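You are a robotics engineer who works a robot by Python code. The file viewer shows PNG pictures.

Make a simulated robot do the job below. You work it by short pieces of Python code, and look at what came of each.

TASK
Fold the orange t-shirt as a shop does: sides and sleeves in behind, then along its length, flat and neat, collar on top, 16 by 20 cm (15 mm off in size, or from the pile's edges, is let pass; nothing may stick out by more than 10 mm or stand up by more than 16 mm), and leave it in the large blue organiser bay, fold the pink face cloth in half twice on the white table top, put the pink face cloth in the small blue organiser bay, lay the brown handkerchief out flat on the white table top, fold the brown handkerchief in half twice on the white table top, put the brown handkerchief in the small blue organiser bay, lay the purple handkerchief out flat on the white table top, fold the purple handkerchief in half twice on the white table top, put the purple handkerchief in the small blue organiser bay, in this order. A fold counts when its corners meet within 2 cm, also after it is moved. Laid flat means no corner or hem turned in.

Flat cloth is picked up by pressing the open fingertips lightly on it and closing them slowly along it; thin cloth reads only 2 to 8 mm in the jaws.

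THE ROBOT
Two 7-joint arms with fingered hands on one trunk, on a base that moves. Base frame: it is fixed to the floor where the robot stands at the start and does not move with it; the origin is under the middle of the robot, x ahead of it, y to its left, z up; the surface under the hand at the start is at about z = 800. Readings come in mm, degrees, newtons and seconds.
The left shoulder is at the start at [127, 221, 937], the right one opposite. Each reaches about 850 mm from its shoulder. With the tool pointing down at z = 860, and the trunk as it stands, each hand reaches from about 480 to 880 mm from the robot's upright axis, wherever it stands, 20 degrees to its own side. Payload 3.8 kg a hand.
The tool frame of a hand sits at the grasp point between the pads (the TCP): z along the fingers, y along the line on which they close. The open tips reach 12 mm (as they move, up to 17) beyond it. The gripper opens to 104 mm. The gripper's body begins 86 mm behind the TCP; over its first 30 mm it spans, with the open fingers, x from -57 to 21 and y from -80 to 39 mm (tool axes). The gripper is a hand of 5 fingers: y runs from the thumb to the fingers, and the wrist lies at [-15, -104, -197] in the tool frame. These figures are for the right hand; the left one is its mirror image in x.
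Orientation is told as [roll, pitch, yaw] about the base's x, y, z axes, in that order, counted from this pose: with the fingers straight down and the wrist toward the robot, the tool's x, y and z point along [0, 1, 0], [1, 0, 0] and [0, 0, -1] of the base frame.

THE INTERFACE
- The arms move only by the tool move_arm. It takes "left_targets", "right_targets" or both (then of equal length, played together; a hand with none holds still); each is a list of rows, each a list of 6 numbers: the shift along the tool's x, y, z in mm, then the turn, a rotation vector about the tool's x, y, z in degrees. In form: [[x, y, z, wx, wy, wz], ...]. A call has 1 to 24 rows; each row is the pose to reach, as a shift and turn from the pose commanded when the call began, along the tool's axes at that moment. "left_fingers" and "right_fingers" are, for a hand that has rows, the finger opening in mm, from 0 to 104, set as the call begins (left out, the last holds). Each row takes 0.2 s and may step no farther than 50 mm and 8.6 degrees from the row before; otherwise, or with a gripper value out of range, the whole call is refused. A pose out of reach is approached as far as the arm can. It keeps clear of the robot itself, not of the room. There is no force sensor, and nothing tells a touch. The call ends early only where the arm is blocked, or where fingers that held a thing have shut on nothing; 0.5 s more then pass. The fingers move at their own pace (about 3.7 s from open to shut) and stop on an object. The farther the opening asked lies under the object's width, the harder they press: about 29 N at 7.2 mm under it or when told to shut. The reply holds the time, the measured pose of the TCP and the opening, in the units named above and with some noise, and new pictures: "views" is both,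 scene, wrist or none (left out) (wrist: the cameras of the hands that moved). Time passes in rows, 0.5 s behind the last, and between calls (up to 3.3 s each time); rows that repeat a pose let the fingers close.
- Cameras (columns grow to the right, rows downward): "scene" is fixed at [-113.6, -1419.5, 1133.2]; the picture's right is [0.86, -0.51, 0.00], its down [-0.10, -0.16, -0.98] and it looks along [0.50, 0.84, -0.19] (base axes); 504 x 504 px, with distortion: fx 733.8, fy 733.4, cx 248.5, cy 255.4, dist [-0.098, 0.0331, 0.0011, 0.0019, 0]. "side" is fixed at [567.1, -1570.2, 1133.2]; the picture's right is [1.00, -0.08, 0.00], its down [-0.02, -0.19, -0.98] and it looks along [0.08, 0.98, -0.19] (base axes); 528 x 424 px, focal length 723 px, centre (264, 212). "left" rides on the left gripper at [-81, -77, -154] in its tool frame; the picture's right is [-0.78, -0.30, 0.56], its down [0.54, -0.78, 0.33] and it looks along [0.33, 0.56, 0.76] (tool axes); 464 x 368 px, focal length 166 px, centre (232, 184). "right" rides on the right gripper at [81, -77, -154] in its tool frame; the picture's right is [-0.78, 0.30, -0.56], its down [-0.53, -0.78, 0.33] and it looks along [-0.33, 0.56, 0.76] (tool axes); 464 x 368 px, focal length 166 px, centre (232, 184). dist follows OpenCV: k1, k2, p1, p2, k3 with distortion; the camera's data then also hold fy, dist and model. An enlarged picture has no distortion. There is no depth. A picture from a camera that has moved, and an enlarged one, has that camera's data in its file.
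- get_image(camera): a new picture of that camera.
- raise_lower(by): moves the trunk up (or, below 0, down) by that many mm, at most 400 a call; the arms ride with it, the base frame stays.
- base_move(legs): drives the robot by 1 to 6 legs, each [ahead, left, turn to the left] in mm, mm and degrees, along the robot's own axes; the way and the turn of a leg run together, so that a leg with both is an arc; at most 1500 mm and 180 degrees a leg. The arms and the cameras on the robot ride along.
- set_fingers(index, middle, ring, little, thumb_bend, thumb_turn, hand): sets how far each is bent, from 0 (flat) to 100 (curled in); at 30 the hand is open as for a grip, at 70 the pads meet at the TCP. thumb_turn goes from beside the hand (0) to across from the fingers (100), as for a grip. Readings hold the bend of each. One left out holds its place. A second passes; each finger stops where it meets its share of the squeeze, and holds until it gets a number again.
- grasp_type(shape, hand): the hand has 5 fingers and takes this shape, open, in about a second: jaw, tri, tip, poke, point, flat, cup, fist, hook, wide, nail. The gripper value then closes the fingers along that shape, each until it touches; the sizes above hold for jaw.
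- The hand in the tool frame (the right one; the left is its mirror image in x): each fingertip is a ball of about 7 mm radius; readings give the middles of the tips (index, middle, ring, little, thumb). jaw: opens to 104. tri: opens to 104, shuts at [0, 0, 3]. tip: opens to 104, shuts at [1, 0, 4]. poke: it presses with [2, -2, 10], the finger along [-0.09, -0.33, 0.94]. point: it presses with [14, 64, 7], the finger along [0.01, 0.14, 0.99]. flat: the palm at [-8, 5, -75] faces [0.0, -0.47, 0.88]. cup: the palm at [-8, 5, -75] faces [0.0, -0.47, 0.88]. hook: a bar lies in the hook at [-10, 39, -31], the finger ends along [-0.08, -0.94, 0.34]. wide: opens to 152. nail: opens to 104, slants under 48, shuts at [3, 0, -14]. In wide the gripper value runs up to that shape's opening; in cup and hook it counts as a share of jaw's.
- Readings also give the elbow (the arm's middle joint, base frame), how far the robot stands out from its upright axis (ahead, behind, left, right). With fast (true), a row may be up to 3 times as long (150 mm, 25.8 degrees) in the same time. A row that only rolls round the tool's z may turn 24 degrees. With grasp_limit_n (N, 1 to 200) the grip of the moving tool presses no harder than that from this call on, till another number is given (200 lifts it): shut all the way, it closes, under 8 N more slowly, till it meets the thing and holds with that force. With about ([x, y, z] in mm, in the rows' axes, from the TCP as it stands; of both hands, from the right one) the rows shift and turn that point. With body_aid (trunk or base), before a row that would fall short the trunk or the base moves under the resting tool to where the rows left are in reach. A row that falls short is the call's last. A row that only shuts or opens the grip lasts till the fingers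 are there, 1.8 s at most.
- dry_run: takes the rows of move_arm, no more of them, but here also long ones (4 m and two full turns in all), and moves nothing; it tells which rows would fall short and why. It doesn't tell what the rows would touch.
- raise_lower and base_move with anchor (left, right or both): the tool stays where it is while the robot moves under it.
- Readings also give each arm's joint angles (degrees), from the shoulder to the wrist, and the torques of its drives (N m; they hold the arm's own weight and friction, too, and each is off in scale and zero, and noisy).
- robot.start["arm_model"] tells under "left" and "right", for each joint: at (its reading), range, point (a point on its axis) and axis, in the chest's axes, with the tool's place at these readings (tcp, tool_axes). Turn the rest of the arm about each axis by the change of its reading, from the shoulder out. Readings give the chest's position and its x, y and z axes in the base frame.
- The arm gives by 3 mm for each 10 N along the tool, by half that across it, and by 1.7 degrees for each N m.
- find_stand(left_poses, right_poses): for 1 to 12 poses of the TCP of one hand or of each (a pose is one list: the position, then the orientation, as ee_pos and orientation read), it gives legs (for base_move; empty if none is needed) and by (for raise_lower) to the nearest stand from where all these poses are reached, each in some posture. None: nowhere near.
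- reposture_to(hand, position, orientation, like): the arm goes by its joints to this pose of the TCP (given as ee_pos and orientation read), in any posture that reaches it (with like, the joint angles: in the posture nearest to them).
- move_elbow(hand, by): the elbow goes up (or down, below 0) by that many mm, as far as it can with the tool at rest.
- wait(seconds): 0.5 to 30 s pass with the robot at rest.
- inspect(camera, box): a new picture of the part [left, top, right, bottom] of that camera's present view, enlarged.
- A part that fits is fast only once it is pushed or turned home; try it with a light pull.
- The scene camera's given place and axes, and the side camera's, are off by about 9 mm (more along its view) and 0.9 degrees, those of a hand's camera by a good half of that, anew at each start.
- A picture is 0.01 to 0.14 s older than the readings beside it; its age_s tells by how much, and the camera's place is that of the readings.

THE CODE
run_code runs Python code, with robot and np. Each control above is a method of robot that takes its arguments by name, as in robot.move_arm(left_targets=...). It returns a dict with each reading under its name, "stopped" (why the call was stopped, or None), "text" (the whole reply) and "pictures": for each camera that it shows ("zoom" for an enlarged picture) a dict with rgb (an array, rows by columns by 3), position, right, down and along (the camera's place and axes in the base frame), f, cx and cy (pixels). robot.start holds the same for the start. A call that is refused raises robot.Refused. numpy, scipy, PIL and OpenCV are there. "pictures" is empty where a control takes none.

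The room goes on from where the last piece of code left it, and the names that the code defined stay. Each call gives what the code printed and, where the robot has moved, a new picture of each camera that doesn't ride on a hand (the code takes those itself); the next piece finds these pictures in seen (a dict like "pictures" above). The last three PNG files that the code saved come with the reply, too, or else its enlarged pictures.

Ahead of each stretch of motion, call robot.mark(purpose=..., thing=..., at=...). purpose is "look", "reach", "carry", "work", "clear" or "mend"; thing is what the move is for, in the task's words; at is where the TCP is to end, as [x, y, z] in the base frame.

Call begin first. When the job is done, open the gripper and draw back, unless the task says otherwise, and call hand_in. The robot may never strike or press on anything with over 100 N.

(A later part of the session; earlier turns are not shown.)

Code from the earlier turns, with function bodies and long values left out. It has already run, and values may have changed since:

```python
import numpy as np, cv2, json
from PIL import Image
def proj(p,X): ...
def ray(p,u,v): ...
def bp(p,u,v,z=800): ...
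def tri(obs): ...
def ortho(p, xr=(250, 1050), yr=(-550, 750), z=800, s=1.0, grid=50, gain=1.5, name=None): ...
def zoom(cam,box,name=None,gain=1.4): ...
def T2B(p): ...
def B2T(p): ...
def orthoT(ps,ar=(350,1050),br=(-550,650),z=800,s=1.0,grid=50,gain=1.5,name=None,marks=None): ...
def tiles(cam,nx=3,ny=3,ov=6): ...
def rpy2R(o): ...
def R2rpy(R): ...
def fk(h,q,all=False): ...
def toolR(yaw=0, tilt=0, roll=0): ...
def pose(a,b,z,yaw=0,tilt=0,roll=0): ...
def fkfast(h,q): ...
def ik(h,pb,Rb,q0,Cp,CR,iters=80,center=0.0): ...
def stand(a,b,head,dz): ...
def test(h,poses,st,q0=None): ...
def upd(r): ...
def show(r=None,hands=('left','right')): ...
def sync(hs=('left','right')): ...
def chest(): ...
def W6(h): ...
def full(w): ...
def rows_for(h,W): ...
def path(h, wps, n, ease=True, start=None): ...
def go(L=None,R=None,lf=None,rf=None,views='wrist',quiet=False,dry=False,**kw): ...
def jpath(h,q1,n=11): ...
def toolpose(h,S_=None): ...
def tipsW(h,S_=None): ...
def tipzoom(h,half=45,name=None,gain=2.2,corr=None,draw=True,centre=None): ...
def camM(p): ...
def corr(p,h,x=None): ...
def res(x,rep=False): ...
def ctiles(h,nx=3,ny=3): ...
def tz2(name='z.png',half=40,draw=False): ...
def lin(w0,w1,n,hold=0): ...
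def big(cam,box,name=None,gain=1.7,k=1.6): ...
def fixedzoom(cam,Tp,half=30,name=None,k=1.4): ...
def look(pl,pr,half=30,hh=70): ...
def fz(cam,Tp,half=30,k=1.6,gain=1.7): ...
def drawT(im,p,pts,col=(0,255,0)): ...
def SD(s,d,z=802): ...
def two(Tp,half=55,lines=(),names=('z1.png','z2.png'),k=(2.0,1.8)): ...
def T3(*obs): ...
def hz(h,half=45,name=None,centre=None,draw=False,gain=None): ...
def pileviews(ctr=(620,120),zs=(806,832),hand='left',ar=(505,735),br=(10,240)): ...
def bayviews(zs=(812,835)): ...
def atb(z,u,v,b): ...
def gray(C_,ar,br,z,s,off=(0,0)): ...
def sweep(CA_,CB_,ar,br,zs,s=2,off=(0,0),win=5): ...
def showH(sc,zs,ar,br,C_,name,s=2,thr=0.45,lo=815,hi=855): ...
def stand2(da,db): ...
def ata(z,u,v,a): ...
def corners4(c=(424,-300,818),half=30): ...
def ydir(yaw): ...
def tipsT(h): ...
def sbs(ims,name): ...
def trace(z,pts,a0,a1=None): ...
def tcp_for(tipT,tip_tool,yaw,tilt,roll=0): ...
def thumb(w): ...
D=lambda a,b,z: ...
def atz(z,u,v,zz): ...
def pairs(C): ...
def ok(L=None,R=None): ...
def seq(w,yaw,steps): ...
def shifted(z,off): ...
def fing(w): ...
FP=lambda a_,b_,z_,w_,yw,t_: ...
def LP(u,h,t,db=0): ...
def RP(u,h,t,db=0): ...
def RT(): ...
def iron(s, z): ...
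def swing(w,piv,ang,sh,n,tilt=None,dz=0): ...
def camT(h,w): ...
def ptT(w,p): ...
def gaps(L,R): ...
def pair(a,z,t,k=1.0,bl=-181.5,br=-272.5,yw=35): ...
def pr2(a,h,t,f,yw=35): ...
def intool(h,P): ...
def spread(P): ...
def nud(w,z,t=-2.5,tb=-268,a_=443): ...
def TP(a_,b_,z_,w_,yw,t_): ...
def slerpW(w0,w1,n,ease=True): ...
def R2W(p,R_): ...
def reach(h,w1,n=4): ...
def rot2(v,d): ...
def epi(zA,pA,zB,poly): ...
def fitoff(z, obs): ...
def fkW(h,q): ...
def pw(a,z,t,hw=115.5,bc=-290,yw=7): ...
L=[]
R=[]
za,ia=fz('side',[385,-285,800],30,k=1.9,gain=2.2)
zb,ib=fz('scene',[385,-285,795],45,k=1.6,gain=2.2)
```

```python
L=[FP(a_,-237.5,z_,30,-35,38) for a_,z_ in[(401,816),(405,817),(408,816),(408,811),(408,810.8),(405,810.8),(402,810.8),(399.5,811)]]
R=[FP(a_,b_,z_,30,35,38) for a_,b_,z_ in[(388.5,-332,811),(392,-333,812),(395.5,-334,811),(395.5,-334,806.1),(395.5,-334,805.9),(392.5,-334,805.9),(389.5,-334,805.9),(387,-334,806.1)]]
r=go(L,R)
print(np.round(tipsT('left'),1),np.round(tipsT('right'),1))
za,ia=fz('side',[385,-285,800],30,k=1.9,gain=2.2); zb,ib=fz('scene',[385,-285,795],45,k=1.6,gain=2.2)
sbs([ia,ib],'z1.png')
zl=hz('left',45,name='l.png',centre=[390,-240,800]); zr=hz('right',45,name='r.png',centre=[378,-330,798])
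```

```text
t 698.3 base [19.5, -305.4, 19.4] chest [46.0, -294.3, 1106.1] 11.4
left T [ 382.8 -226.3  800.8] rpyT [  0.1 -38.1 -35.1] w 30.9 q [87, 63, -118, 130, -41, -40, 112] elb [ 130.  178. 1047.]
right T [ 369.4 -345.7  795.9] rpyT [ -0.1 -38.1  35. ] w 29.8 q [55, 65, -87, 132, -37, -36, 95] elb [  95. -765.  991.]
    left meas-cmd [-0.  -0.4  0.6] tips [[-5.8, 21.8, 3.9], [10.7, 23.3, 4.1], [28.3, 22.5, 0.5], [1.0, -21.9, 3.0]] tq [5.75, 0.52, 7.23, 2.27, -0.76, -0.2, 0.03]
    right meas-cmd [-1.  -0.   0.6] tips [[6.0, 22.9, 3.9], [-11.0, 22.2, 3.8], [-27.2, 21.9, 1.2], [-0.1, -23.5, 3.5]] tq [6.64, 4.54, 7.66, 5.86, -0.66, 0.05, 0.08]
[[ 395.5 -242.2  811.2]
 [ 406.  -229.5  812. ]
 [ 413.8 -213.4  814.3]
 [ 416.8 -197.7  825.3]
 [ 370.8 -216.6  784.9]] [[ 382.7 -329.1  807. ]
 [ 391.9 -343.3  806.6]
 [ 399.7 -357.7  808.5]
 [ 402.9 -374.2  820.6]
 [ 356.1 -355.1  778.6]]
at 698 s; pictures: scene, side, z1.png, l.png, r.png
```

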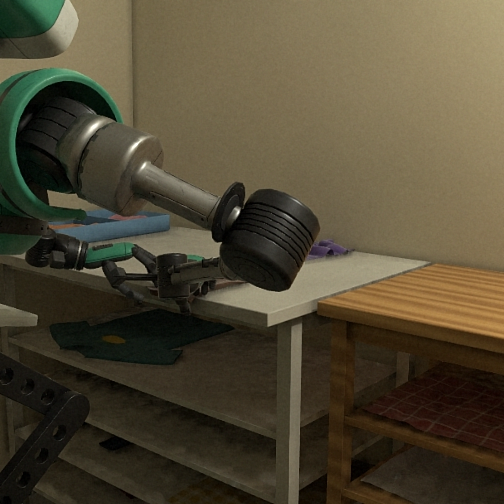

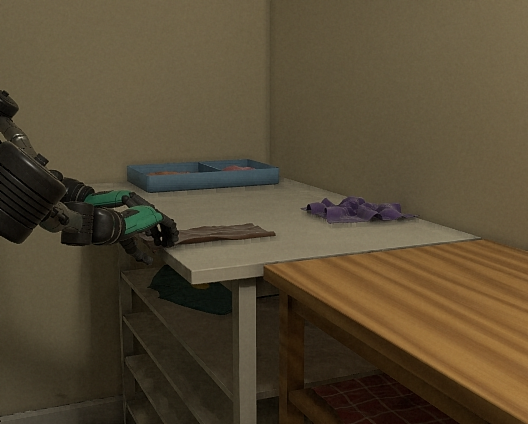

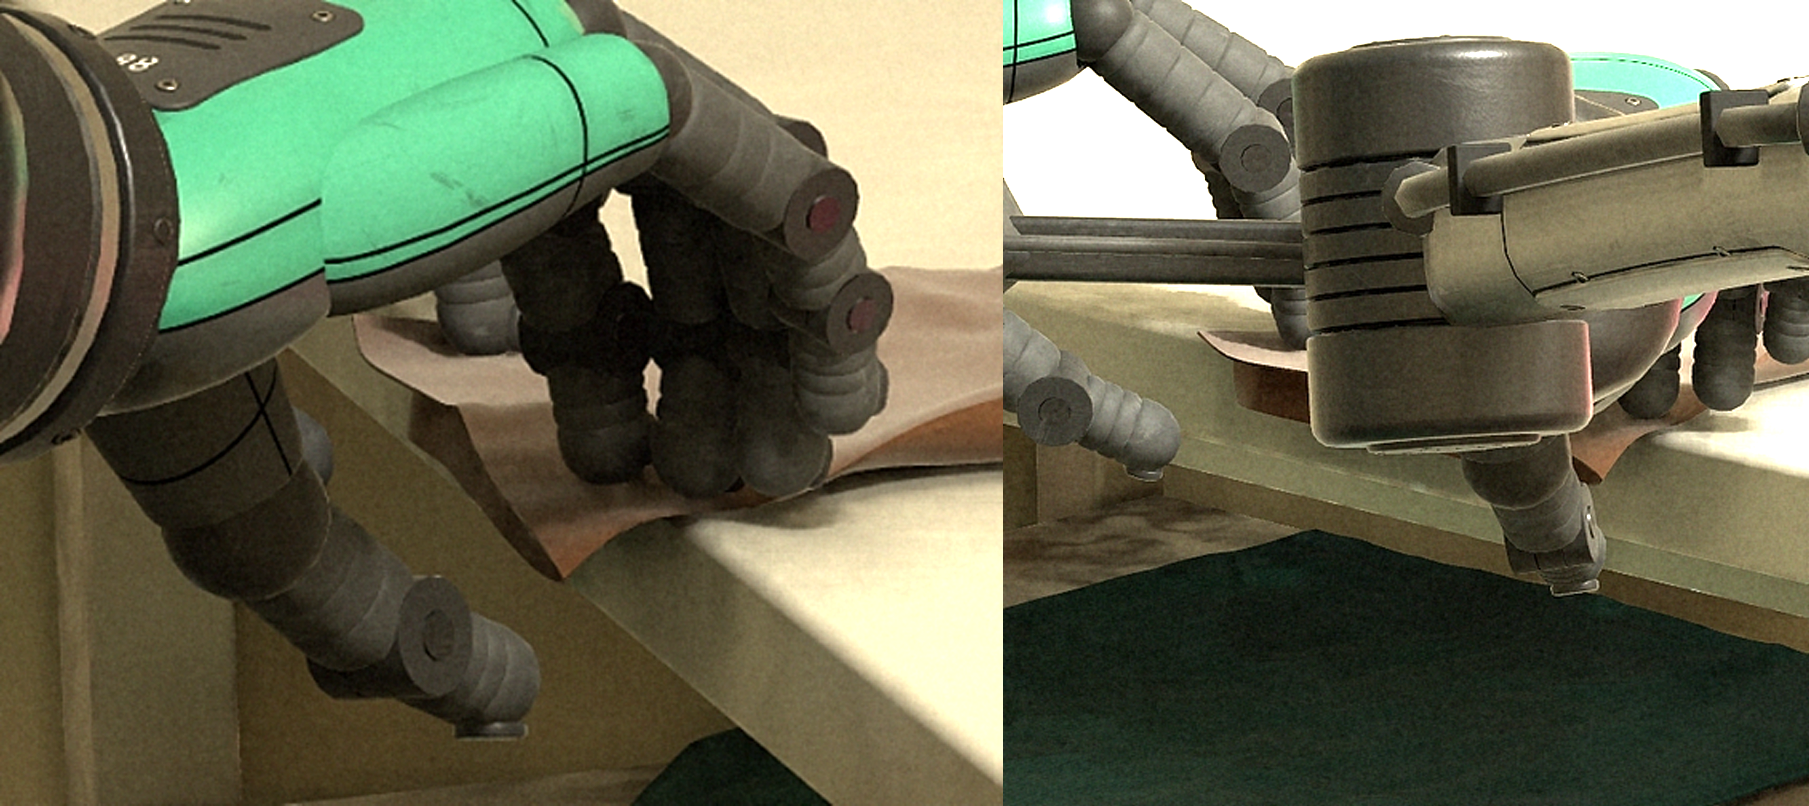

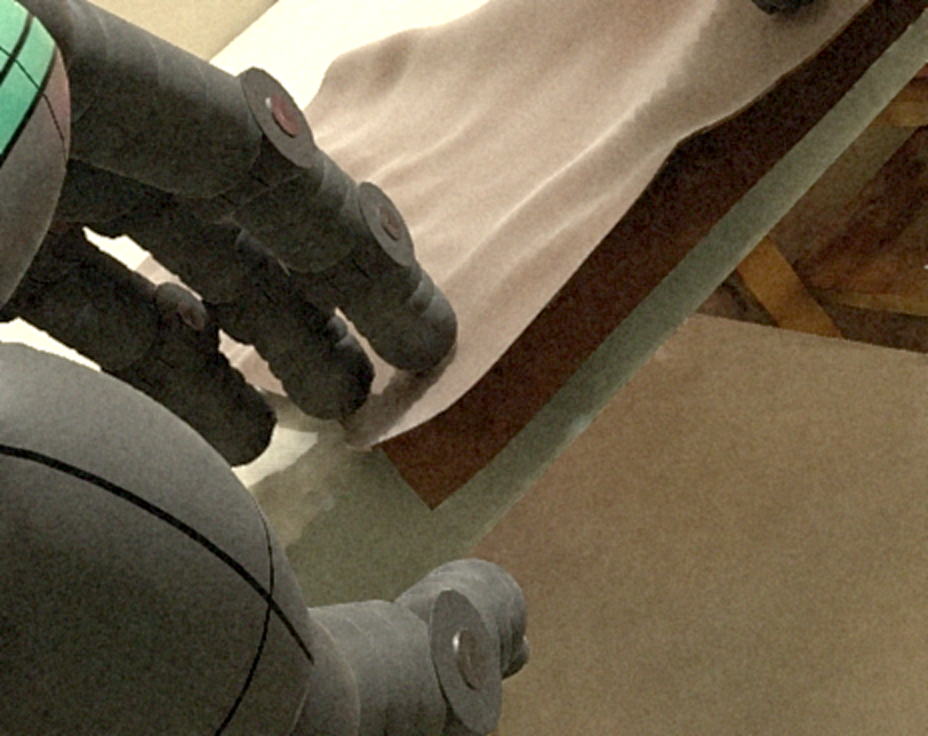

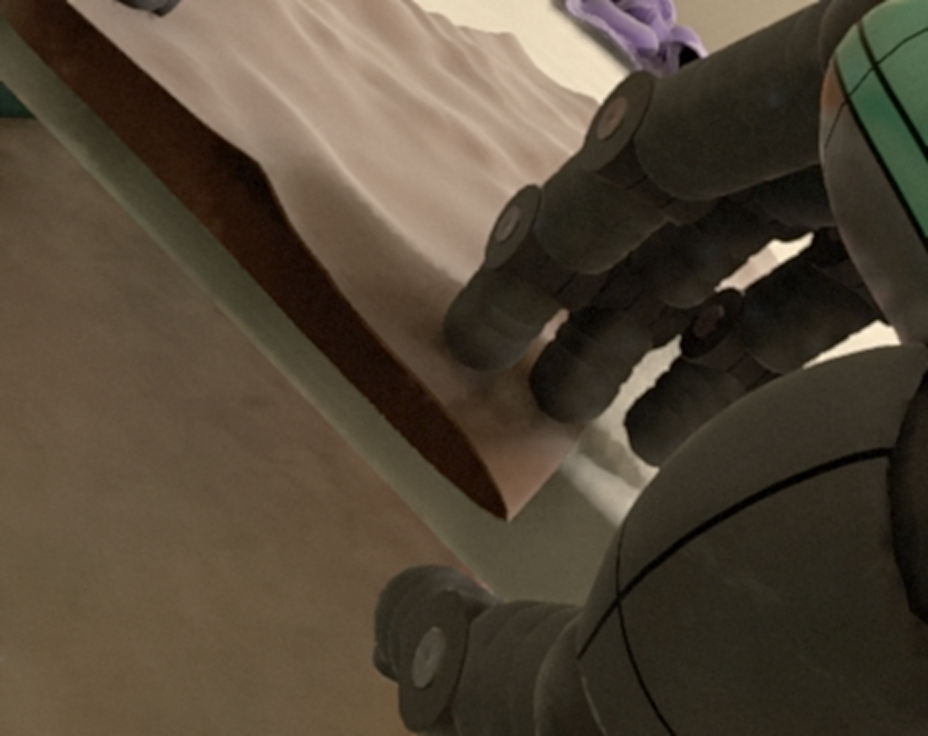

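```python
A_=T3((za,410,440),(zb,237,404)); D_=T3((za,355,316),(zb,196,333)); E=T3((za,562,582),(zb,600,483))
offL=np.array([3.8,2.8,5.7]); offR=np.array([-7.4,-0.3,2.7])
zl1=shifted(zl[0],offL); zr1=shifted(zr[0],offR)
T3((zl1,433/2,510/2),(zb,237,404)); T3((zr1,508/2,521/2),(za,562,582)); T3((zr1,508/2,521/2),(zb,600,483))
# lower edge points seen by both hand cameras: intersect as curves
def edge3(z1,p1,z2,p2):
    from scipy.interpolate import interp1d
    out=[]
    q=np.array(p2,float); s=np.r_[0,np.cumsum(np.linalg.norm(np.diff(q,axis=0),axis=1))]; Q=interp1d(s,q,axis=0)(np.linspace(0,s[-1],300))
    for u,v in p1:
        best=None
        for uu,vv in Q:
            X,e=tri([(z1,u,v),(z2,uu,vv)]); er=sum(np.linalg.norm(x) for x in e)
            if best is None or er<best[0]: best=(er,B2T(X))
        out.append(best[1])
    return np.round(out,1)
for bb in (-235,-240,-245): 
    print([atb(zl1,u/2,v/2,bb).round(1) for u,v in [(470,480),(500,452)]])
for bb in (-335,-340): 
    print([atb(zr1,u/2,v/2,bb).round(1) for u,v in [(470,500),(440,475),(410,445)]])
for u,v in [(520,545),(540,565),(500,525)]:
    print([atb(za,u,v,bb).round(1) for bb in (-320,-330,-340)])
```

```text
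[ 383.1 -231.   785.1] [array([-0.1, -8.7]), array([0.8, 5.8])]
[ 376.6 -225.2  802.9] [array([-0.4, -0.8]), array([0.5, 0.3])]
[ 373.4 -355.6  791.2] [array([-0.4, -1.7]), array([0.5, 0.9])]
[ 385.9 -227.5  784.9] [array([-1.3, -1.5]), array([-0.4,  2.3])]
[ 374.5 -351.5  790.3] [array([-0.8,  1. ]), array([ 0.3, -2.4])]
[ 377.5 -351.2  789.6] [array([ 0.7, -0.7]), array([-0. ,  1.3])]
[array([ 390., -235.,  781.]), array([ 357., -235.,  797.])]
[array([ 423., -240.,  765.]), array([ 383., -240.,  784.])]
[array([ 455., -245.,  749.]), array([ 410., -245.,  771.])]
[array([ 451., -335.,  753.]), array([ 404., -335.,  774.]), array([ 369., -335.,  791.])]
[array([ 415., -340.,  770.]), array([ 375., -340.,  788.]), array([ 345., -340.,  802.])]
[array([ 377., -320.,  788.]), array([ 374., -330.,  791.]), array([ 371., -340.,  793.])]
[array([ 380., -320.,  785.]), array([ 377., -330.,  787.]), array([ 374., -340.,  790.])]
[array([ 374., -320.,  791.]), array([ 371., -330.,  794.]), array([ 369., -340.,  796.])]
at 698 s; pictures: none, as the robot has not moved
```

```python
R=[FP(387,-334,806.2,w_,35,t_) for w_,t_ in[(28,43),(22,48),(17,51),(13,51)]]
print(ok(None,R),gaps([W6('left')]*4,R))
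r=go(None,R[:1],quiet=True,views=None)
r=go(None,[FP(387,-334,806.2,w_,35,t_) for w_,t_ in[(25,49),(19,51),(14,51),(13,51)]],rf=13)
print(np.round(tipsT('right'),1))
za,ia=fz('side',[385,-285,800],30,k=1.9,gain=2.2); zb,ib=fz('scene',[385,-285,795],45,k=1.6,gain=2.2)
sbs([ia,ib],'z1.png')
zl=hz('left',45,name='l.png',centre=[390,-270,800]); zr=hz('right',45,name='r.png',centre=[378,-330,798])
```

```text
(True, 'every row is in reach\nright fingertips at the last pose, as now bent (base frame): [[471.0, -182.0, 813.0], [485.0, -192.0, 813.0], [497.0, -204.0, 815.0], [504') [90, 89, 88, 87]
t 700.3 base [19.5, -305.4, 19.4] chest [46.0, -294.3, 1106.1] 11.4
right T [ 376.2 -340.2  798.5] rpyT [  0.1 -51.   34.9] w 15.0 q [45, 62, -83, 125, -69, -38, 118] elb [  83. -758.  965.]
    right meas-cmd [-0.9  0.7  0.8] tips [[6.2, 10.5, 2.3], [-10.4, 12.8, 3.0], [-27.5, 8.7, 1.4], [0.9, -9.4, 0.7]] tq [7.0, 4.83, 7.1, 6.5, -0.45, -0.45, -0.04]
[[ 379.6 -330.3  805.2]
 [ 390.7 -342.8  806.5]
 [ 397.4 -359.   804.3]
 [ 398.6 -376.8  813.9]
 [ 371.3 -342.6  790.8]]
at 700 s; pictures: scene, side, z1.png, l.png, r.png
```

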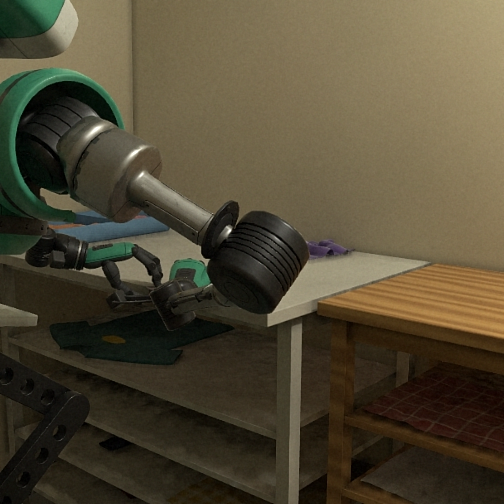

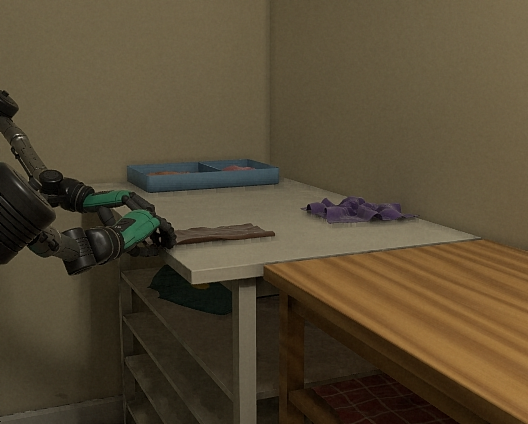

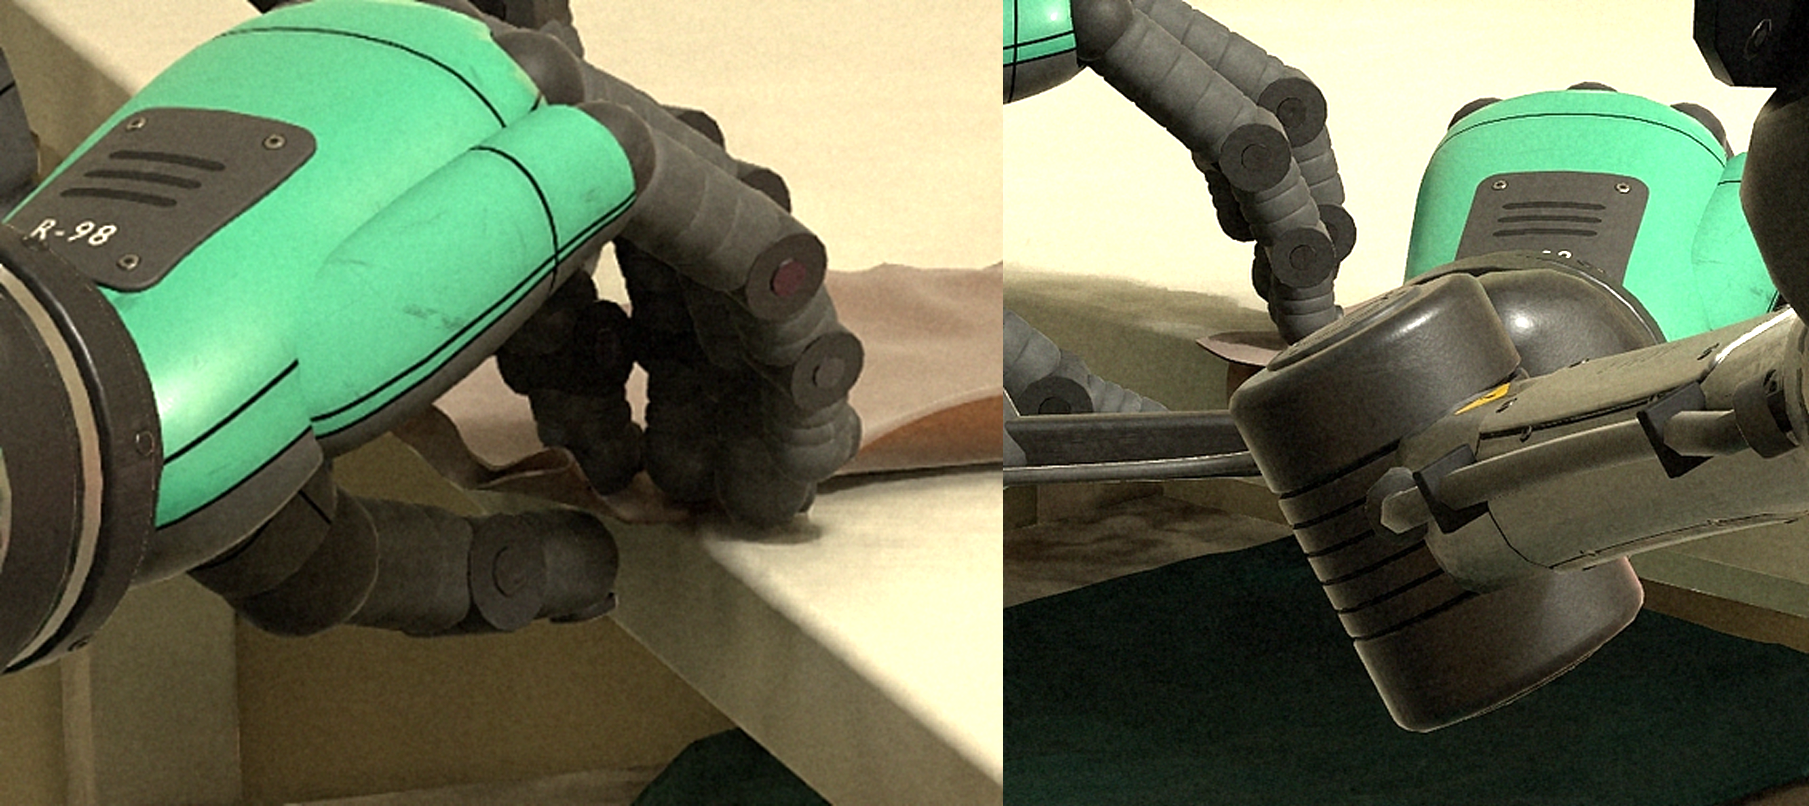

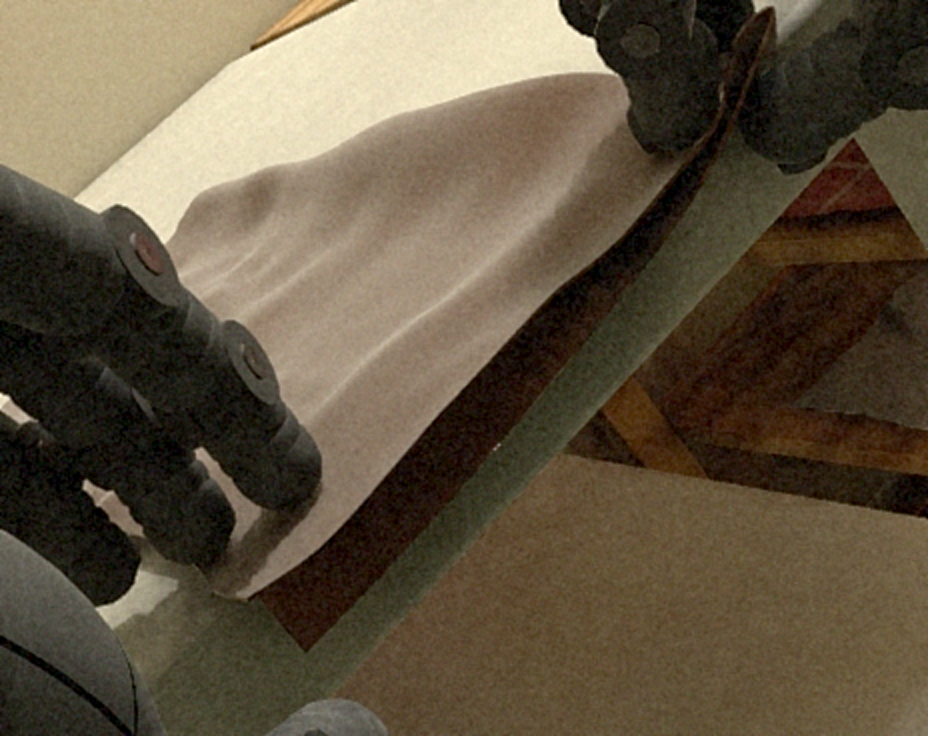

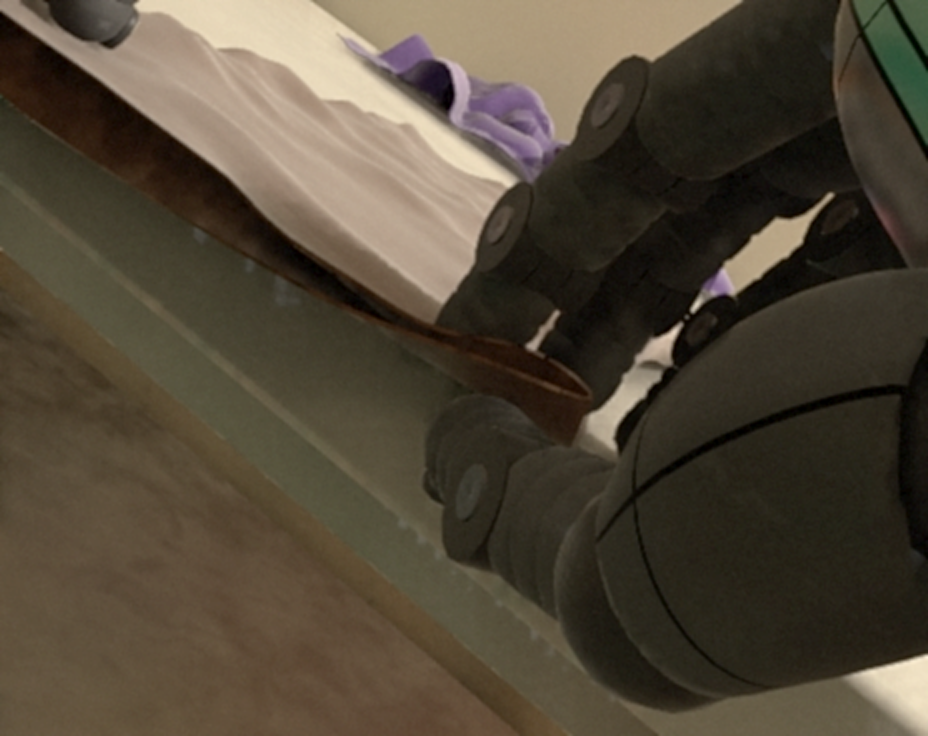

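```python
R=[FP(386.5,-334,807,6,35,45),FP(386,-334,807.5,0,35,40),FP(385.5,-334,808,-4,35,37),FP(385.5,-334,808.5,-5,35,37),FP(385.5,-334,809,-5,35,37),FP(385.5,-334,809,-5,35,37)]
r=go(None,R,rf=0,grasp_limit_n=7)
print(np.round(tipsT('right'),1),W6('right'))
za,ia=fz('side',[385,-285,800],30,k=1.9,gain=2.2); zb,ib=fz('scene',[385,-285,795],45,k=1.6,gain=2.2)
sbs([ia,ib],'z1.png')
zl=hz('left',45,name='l.png',centre=[390,-270,800]); zr=hz('right',45,name='r.png',centre=[378,-300,798])
```

```text
t 701.8 base [19.5, -305.4, 19.4] chest [46.0, -294.3, 1106.1] 11.4
right T [ 378.9 -337.5  809.1] rpyT [  0.  -37.1  35.1] w 10.4 q [57, 63, -85, 132, -28, -36, 89] elb [ 104. -761.  991.]
    right meas-cmd [-1.3  0.2  0. ] tips [[6.4, 8.6, 2.7], [-10.9, 9.5, 2.1], [-27.0, 5.7, -0.9], [1.2, -5.7, -0.6]] tq [7.38, 3.49, 8.37, 5.71, -0.77, -0.01, 0.12]
[[ 382.1 -327.4  812.1]
 [ 392.4 -341.4  813.2]
 [ 397.7 -357.3  813.3]
 [ 402.5 -372.8  823.4]
 [ 374.1 -339.4  806.1]] [ 380.12622764 -337.76275592  809.06510392   35.           37.
    0.        ]
at 702 s; pictures: scene, side, z1.png, l.png, r.png
```

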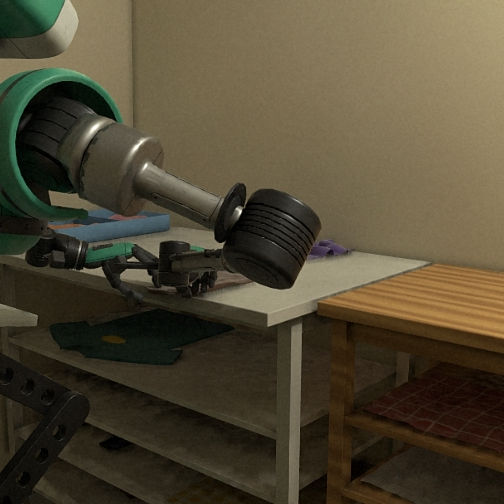

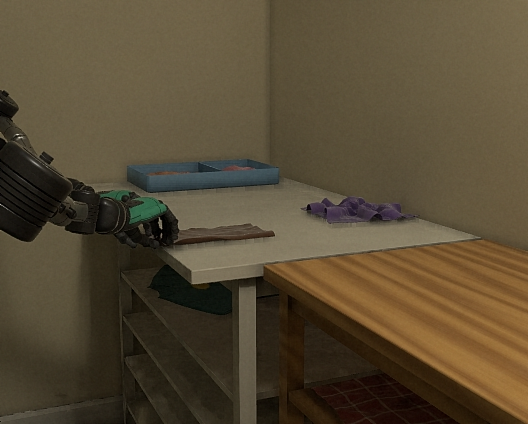

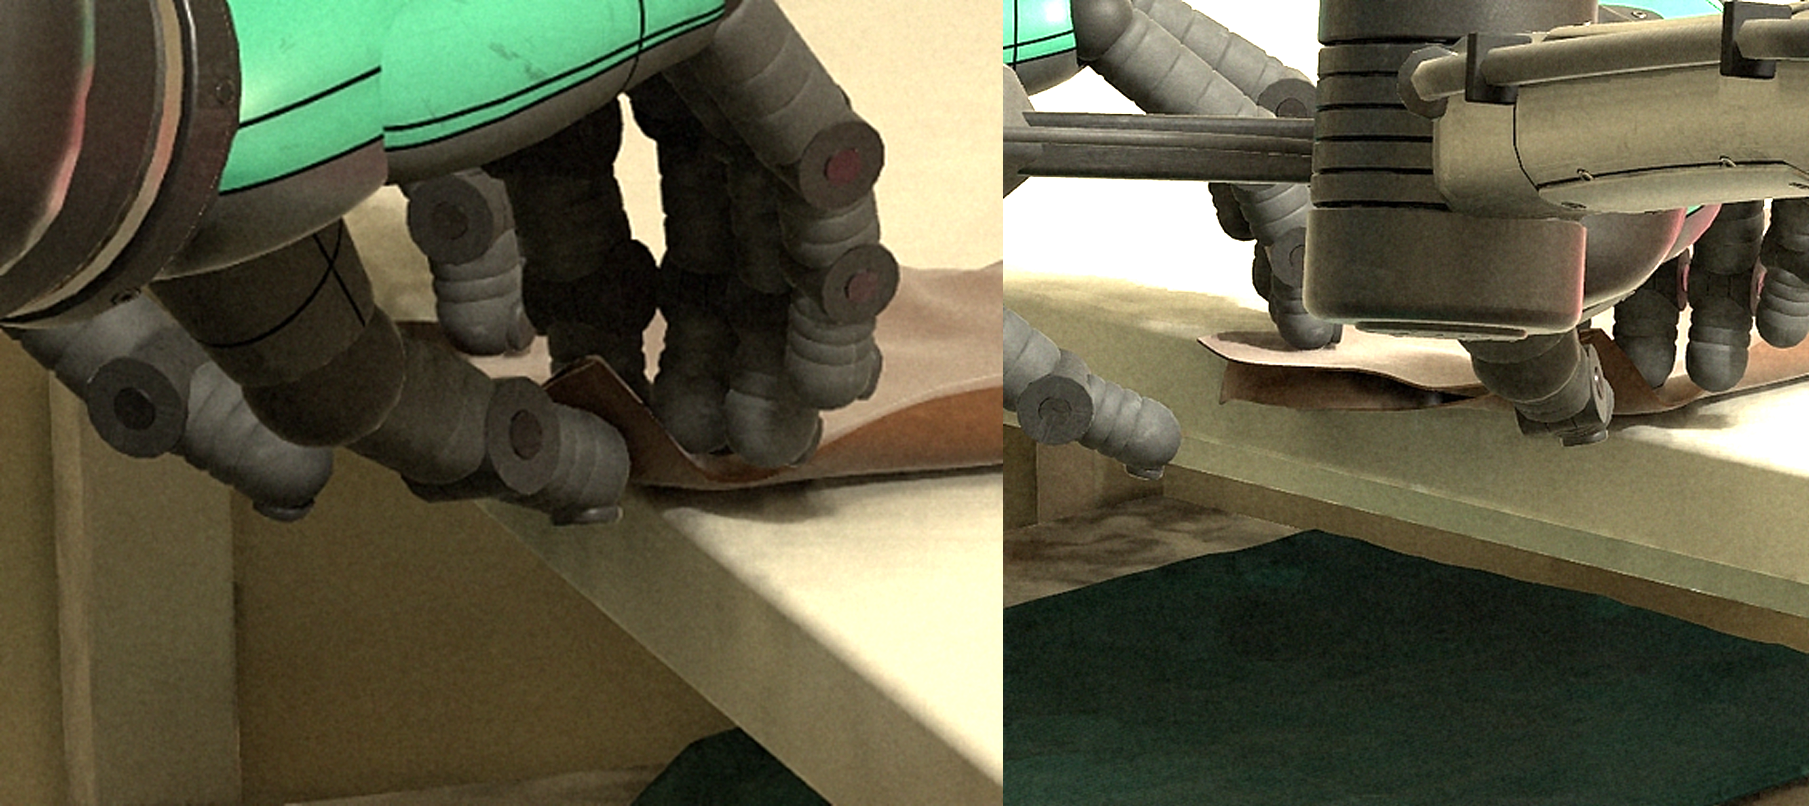

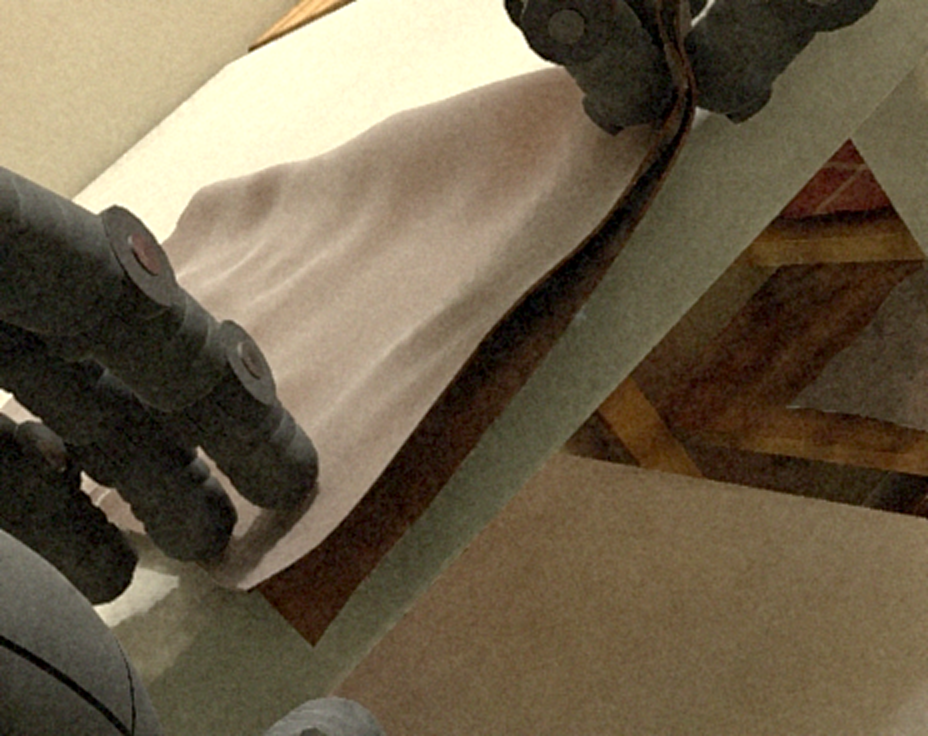

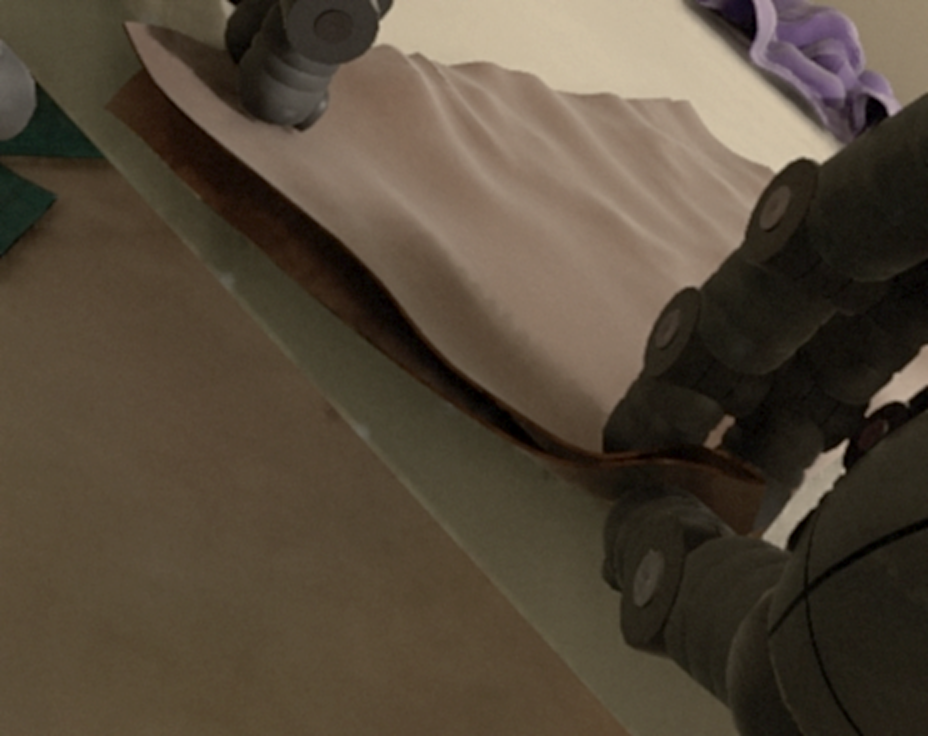

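```python
zl1=shifted(zl[0],offL); zr1=shifted(zr[0],offR)
T3((zl1,314/2,646/2),(zb,217,404)); T3((zr1,107/2,106/2),(zb,217,404)); T3((zr1,107/2,106/2),(zl1,314/2,646/2))
print('D'); T3((zl1,247/2,590/2),(zb,194,338)); T3((zr1,126/2,21/2),(zb,194,338))
print(edge3(zl1,[(340/2,610/2),(370/2,572/2),(420/2,512/2),(480/2,442/2)],zr1,np.array([(107,106),(170,170),(240,233),(310,295),(380,353)])/2))
print('left thumb',atb(zb,1146-1003,437,-219.4), tipsT('left')[4]-offL)
```

```text
[ 378.7 -229.   786.5] [array([-1.1, -1.2]), array([-0.3,  1.8])]
[ 382.4 -224.9  785.5] [array([ 0.4, -0.1]), array([0. , 0.3])]
[ 377.2 -228.7  787.6] [array([-1.8,  1.7]), array([-2.1, -1.7])]
D
[ 374.1 -226.8  801.8] [array([-2. , -2.2]), array([-0.6,  3.3])]
[ 376.9 -223.8  801.4] [array([ 0.7, -0.2]), array([-0.3,  0.7])]
[[ 399.1 -238.4  777. ]
 [ 397.7 -245.7  778.3]
 [ 407.4 -260.7  774.6]
 [ 388.3 -270.   784.9]]
left thumb [ 365. -219.  780.] [ 366.95382182 -219.47862242  779.42748632]
at 702 s; pictures: none, as the robot has not moved
```

```python
L=[FP(399.5,-237.5,814.5,30,-35,42),TP(377,-224,781,30,-35,49),TP(383,-232,779.5,30,-35,52),TP(387.3,-237,779.5,30,-35,52),TP(387.5,-237,781,30,-35,52),TP(387.5,-237,788,30,-35,50),TP(387.5,-237,795,30,-35,46),TP(387.5,-237,799,30,-35,42)]
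print(ok(L,None),gaps(L,[W6('right')]*len(L)))
print(np.round([ptT(x,fing(30)) for x in L],1))
```

```text
(True, 'every row is in reach\nleft fingertips at the last pose, as now bent (base frame): [[474.0, -114.0, 829.0], [479.0, -98.0, 829.0], [481.0, -81.0, 832.0], [479.0,') [82, 78, 71, 67, 67, 67, 66, 66]
[[ 399.5 -237.5  814.5]
 [ 401.7 -241.6  814.8]
 [ 406.2 -248.6  814.8]
 [ 410.5 -253.6  814.8]
 [ 410.7 -253.6  816.3]
 [ 411.7 -254.3  822.3]
 [ 413.6 -255.6  827.2]
 [ 415.3 -256.9  828.9]]
at 702 s; pictures: scene, side
```

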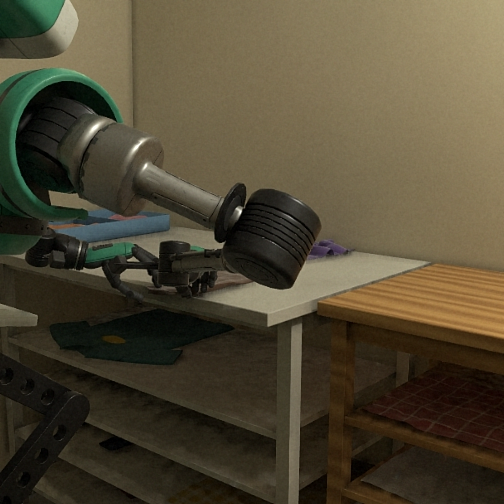

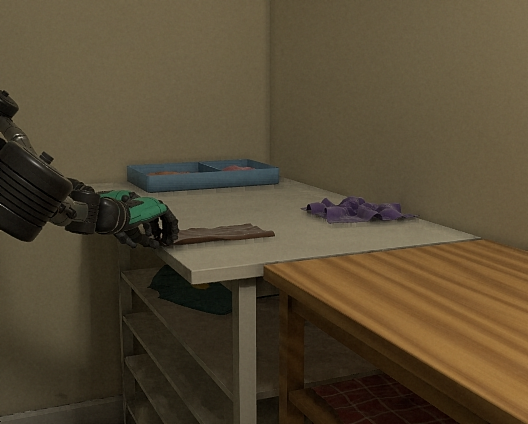

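```python
robot.mark(purpose="reach",thing="brown handkerchief",at=T2B([392,-238,812]).tolist())
r=go(L,None)
print(np.round(tipsT('left'),1))
zb,ib=fz('scene',[385,-260,800],30,k=1.6,gain=2.2); Image.fromarray(ib).save('z1.png')
zl=hz('left',40,name='l.png',centre=[390,-245,806]); zr=hz('right',40,name='r.png',centre=[378,-270,803])
```

```text
t 704.0 base [19.5, -305.4, 19.4] chest [46.1, -294.2, 1106.1] 11.4
left T [ 399.3 -246.3  817. ] rpyT [ -0.3 -42.2 -34.7] w 30.6 q [84, 60, -113, 128, -42, -42, 113] elb [ 142.  168. 1036.]
    left meas-cmd [-0.1 -0.7  0.4] tips [[-5.8, 21.8, 3.9], [11.0, 22.2, 3.9], [28.3, 22.5, 0.5], [1.0, -21.9, 3.0]] tq [6.3, 0.52, 8.07, 2.36, -1.18, -0.39, 0.04]
[[ 411.4 -261.8  828.8]
 [ 421.2 -248.2  829. ]
 [ 429.4 -232.8  831.6]
 [ 431.8 -216.6  842.1]
 [ 388.1 -237.4  800.1]]
at 704 s; pictures: scene, side, z1.png, l.png, r.png
```

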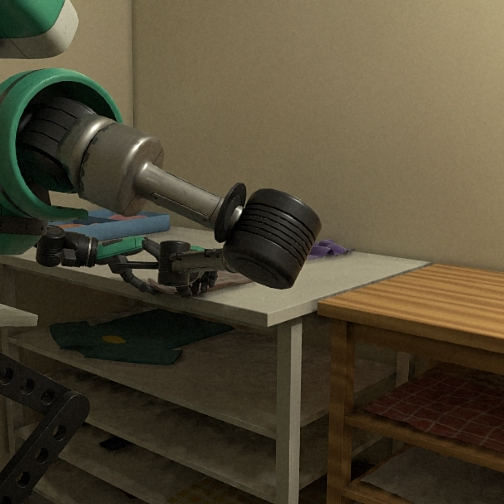

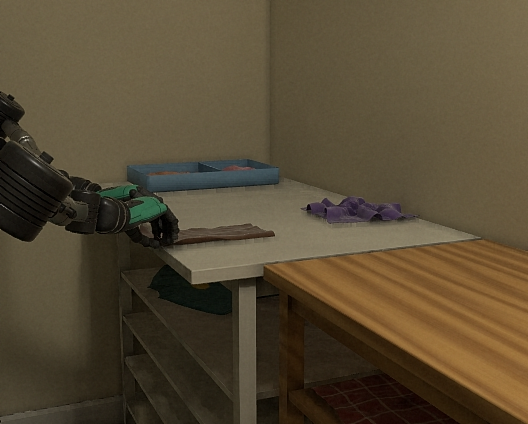

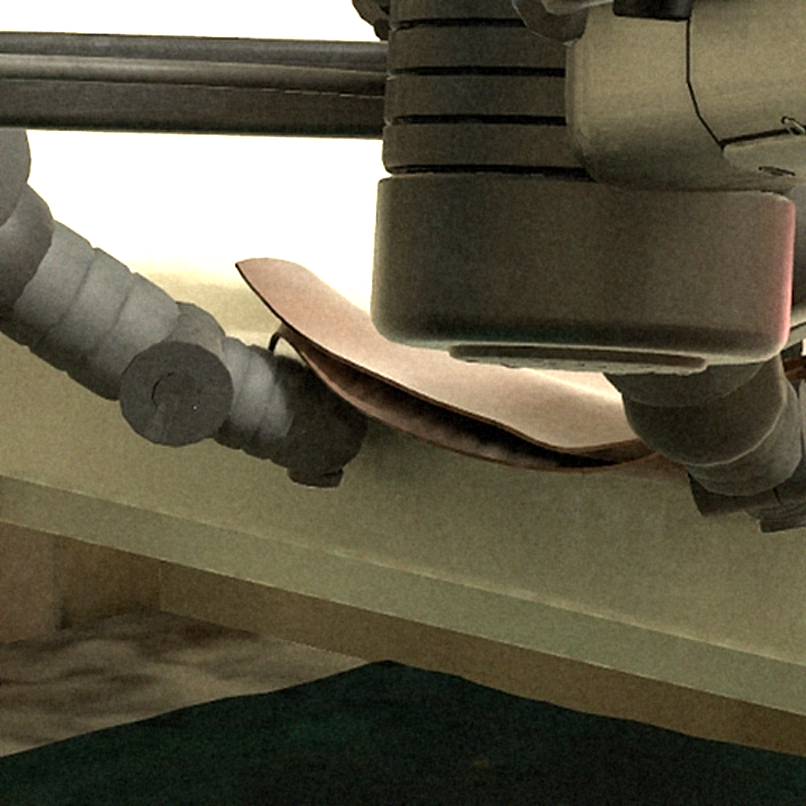

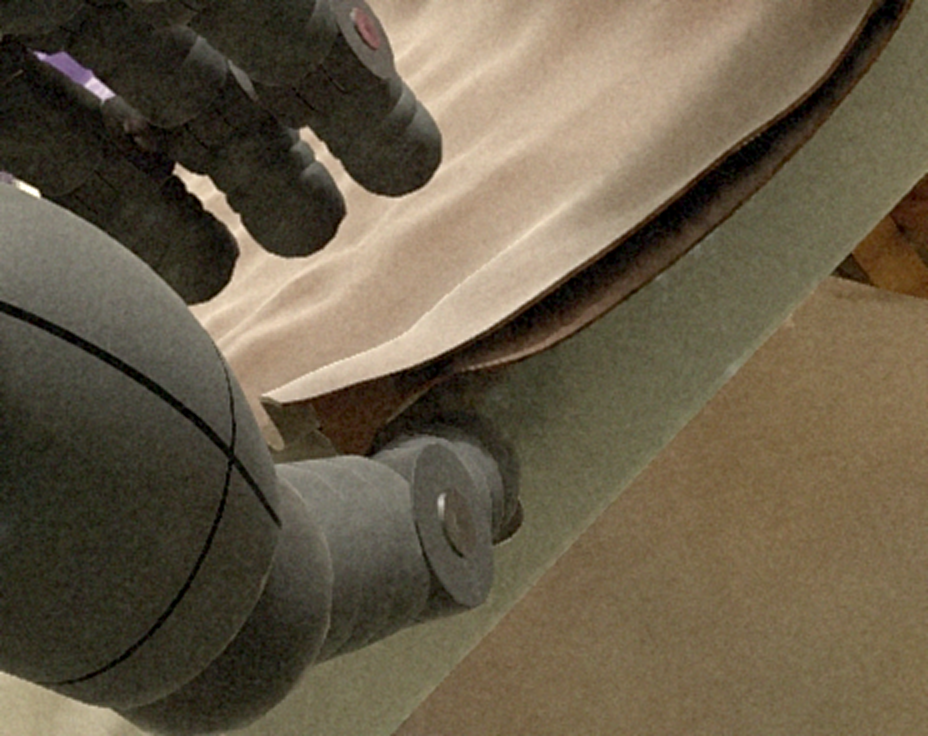

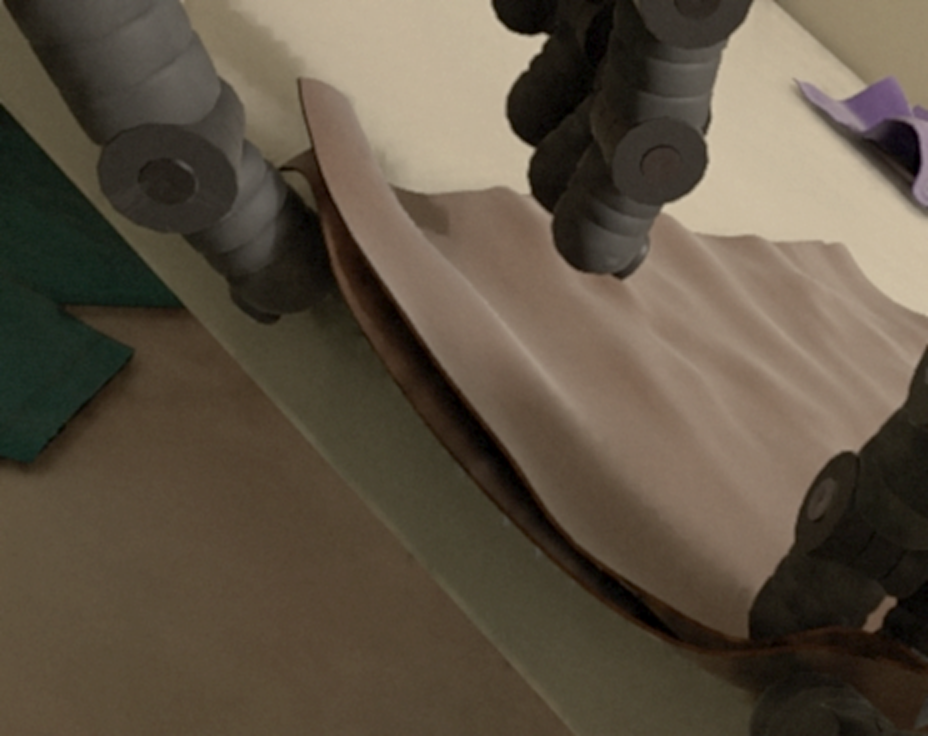

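```python
L=[TP(388,-237,800+0.4*i,w_,-35,42-0.6*i) for i,w_ in enumerate([26,20.5,15,10,5,0,-2,-2,-2,-2])]
for i in range(5,10): L[i][2]=max(L[i][2],811.5)
print(np.round(L,1))
r=go(L,None,lf=0,grasp_limit_n=7)
print(np.round(tipsT('left'),1))
zb,ib=fz('scene',[385,-260,800],30,k=1.6,gain=2.2); Image.fromarray(ib).save('z1.png')
zl=hz('left',40,name='l.png',centre=[390,-245,806]); zr=hz('right',40,name='r.png',centre=[378,-270,803])
```

```text
[[ 398.6 -244.8  816.3  -35.    42.     0. ]
 [ 397.1 -243.7  814.7  -35.    41.4    0. ]
 [ 395.5 -242.6  813.2  -35.    40.8    0. ]
 [ 394.  -241.6  811.9  -35.    40.2    0. ]
 [ 392.5 -240.5  810.6  -35.    39.6    0. ]
 [ 391.  -239.5  811.5  -35.    39.     0. ]
 [ 390.4 -239.1  811.5  -35.    38.4    0. ]
 [ 390.5 -239.1  811.5  -35.    37.8    0. ]
 [ 390.6 -239.2  811.5  -35.    37.2    0. ]
 [ 390.6 -239.2  811.5  -35.    36.6    0. ]]
t 706.5 base [19.5, -305.4, 19.4] chest [45.8, -294.5, 1106.5] 11.3
left T [ 390.  -240.   813.1] rpyT [  0.1 -36.6 -35.1] w 0.0 q [89, 61, -116, 130, -32, -40, 106] elb [ 142.  171. 1051.]
    left meas-cmd [-0.6 -0.8  1.6] tips [[-7.3, 4.6, 5.1], [10.5, 3.3, 5.1], [28.2, -1.2, 1.4], [0.0, -7.9, 3.7]] tq [5.22, 1.2, 5.92, 1.41, -0.37, -0.27, -0.03]
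[[ 391.4 -249.8  811.7]
 [ 400.7 -234.6  811. ]
 [ 406.1 -216.8  811.3]
 [ 410.7 -201.7  824.4]
 [ 386.6 -237.6  805.4]]
at 706 s; pictures: scene, side, z1.png, l.png, r.png
```

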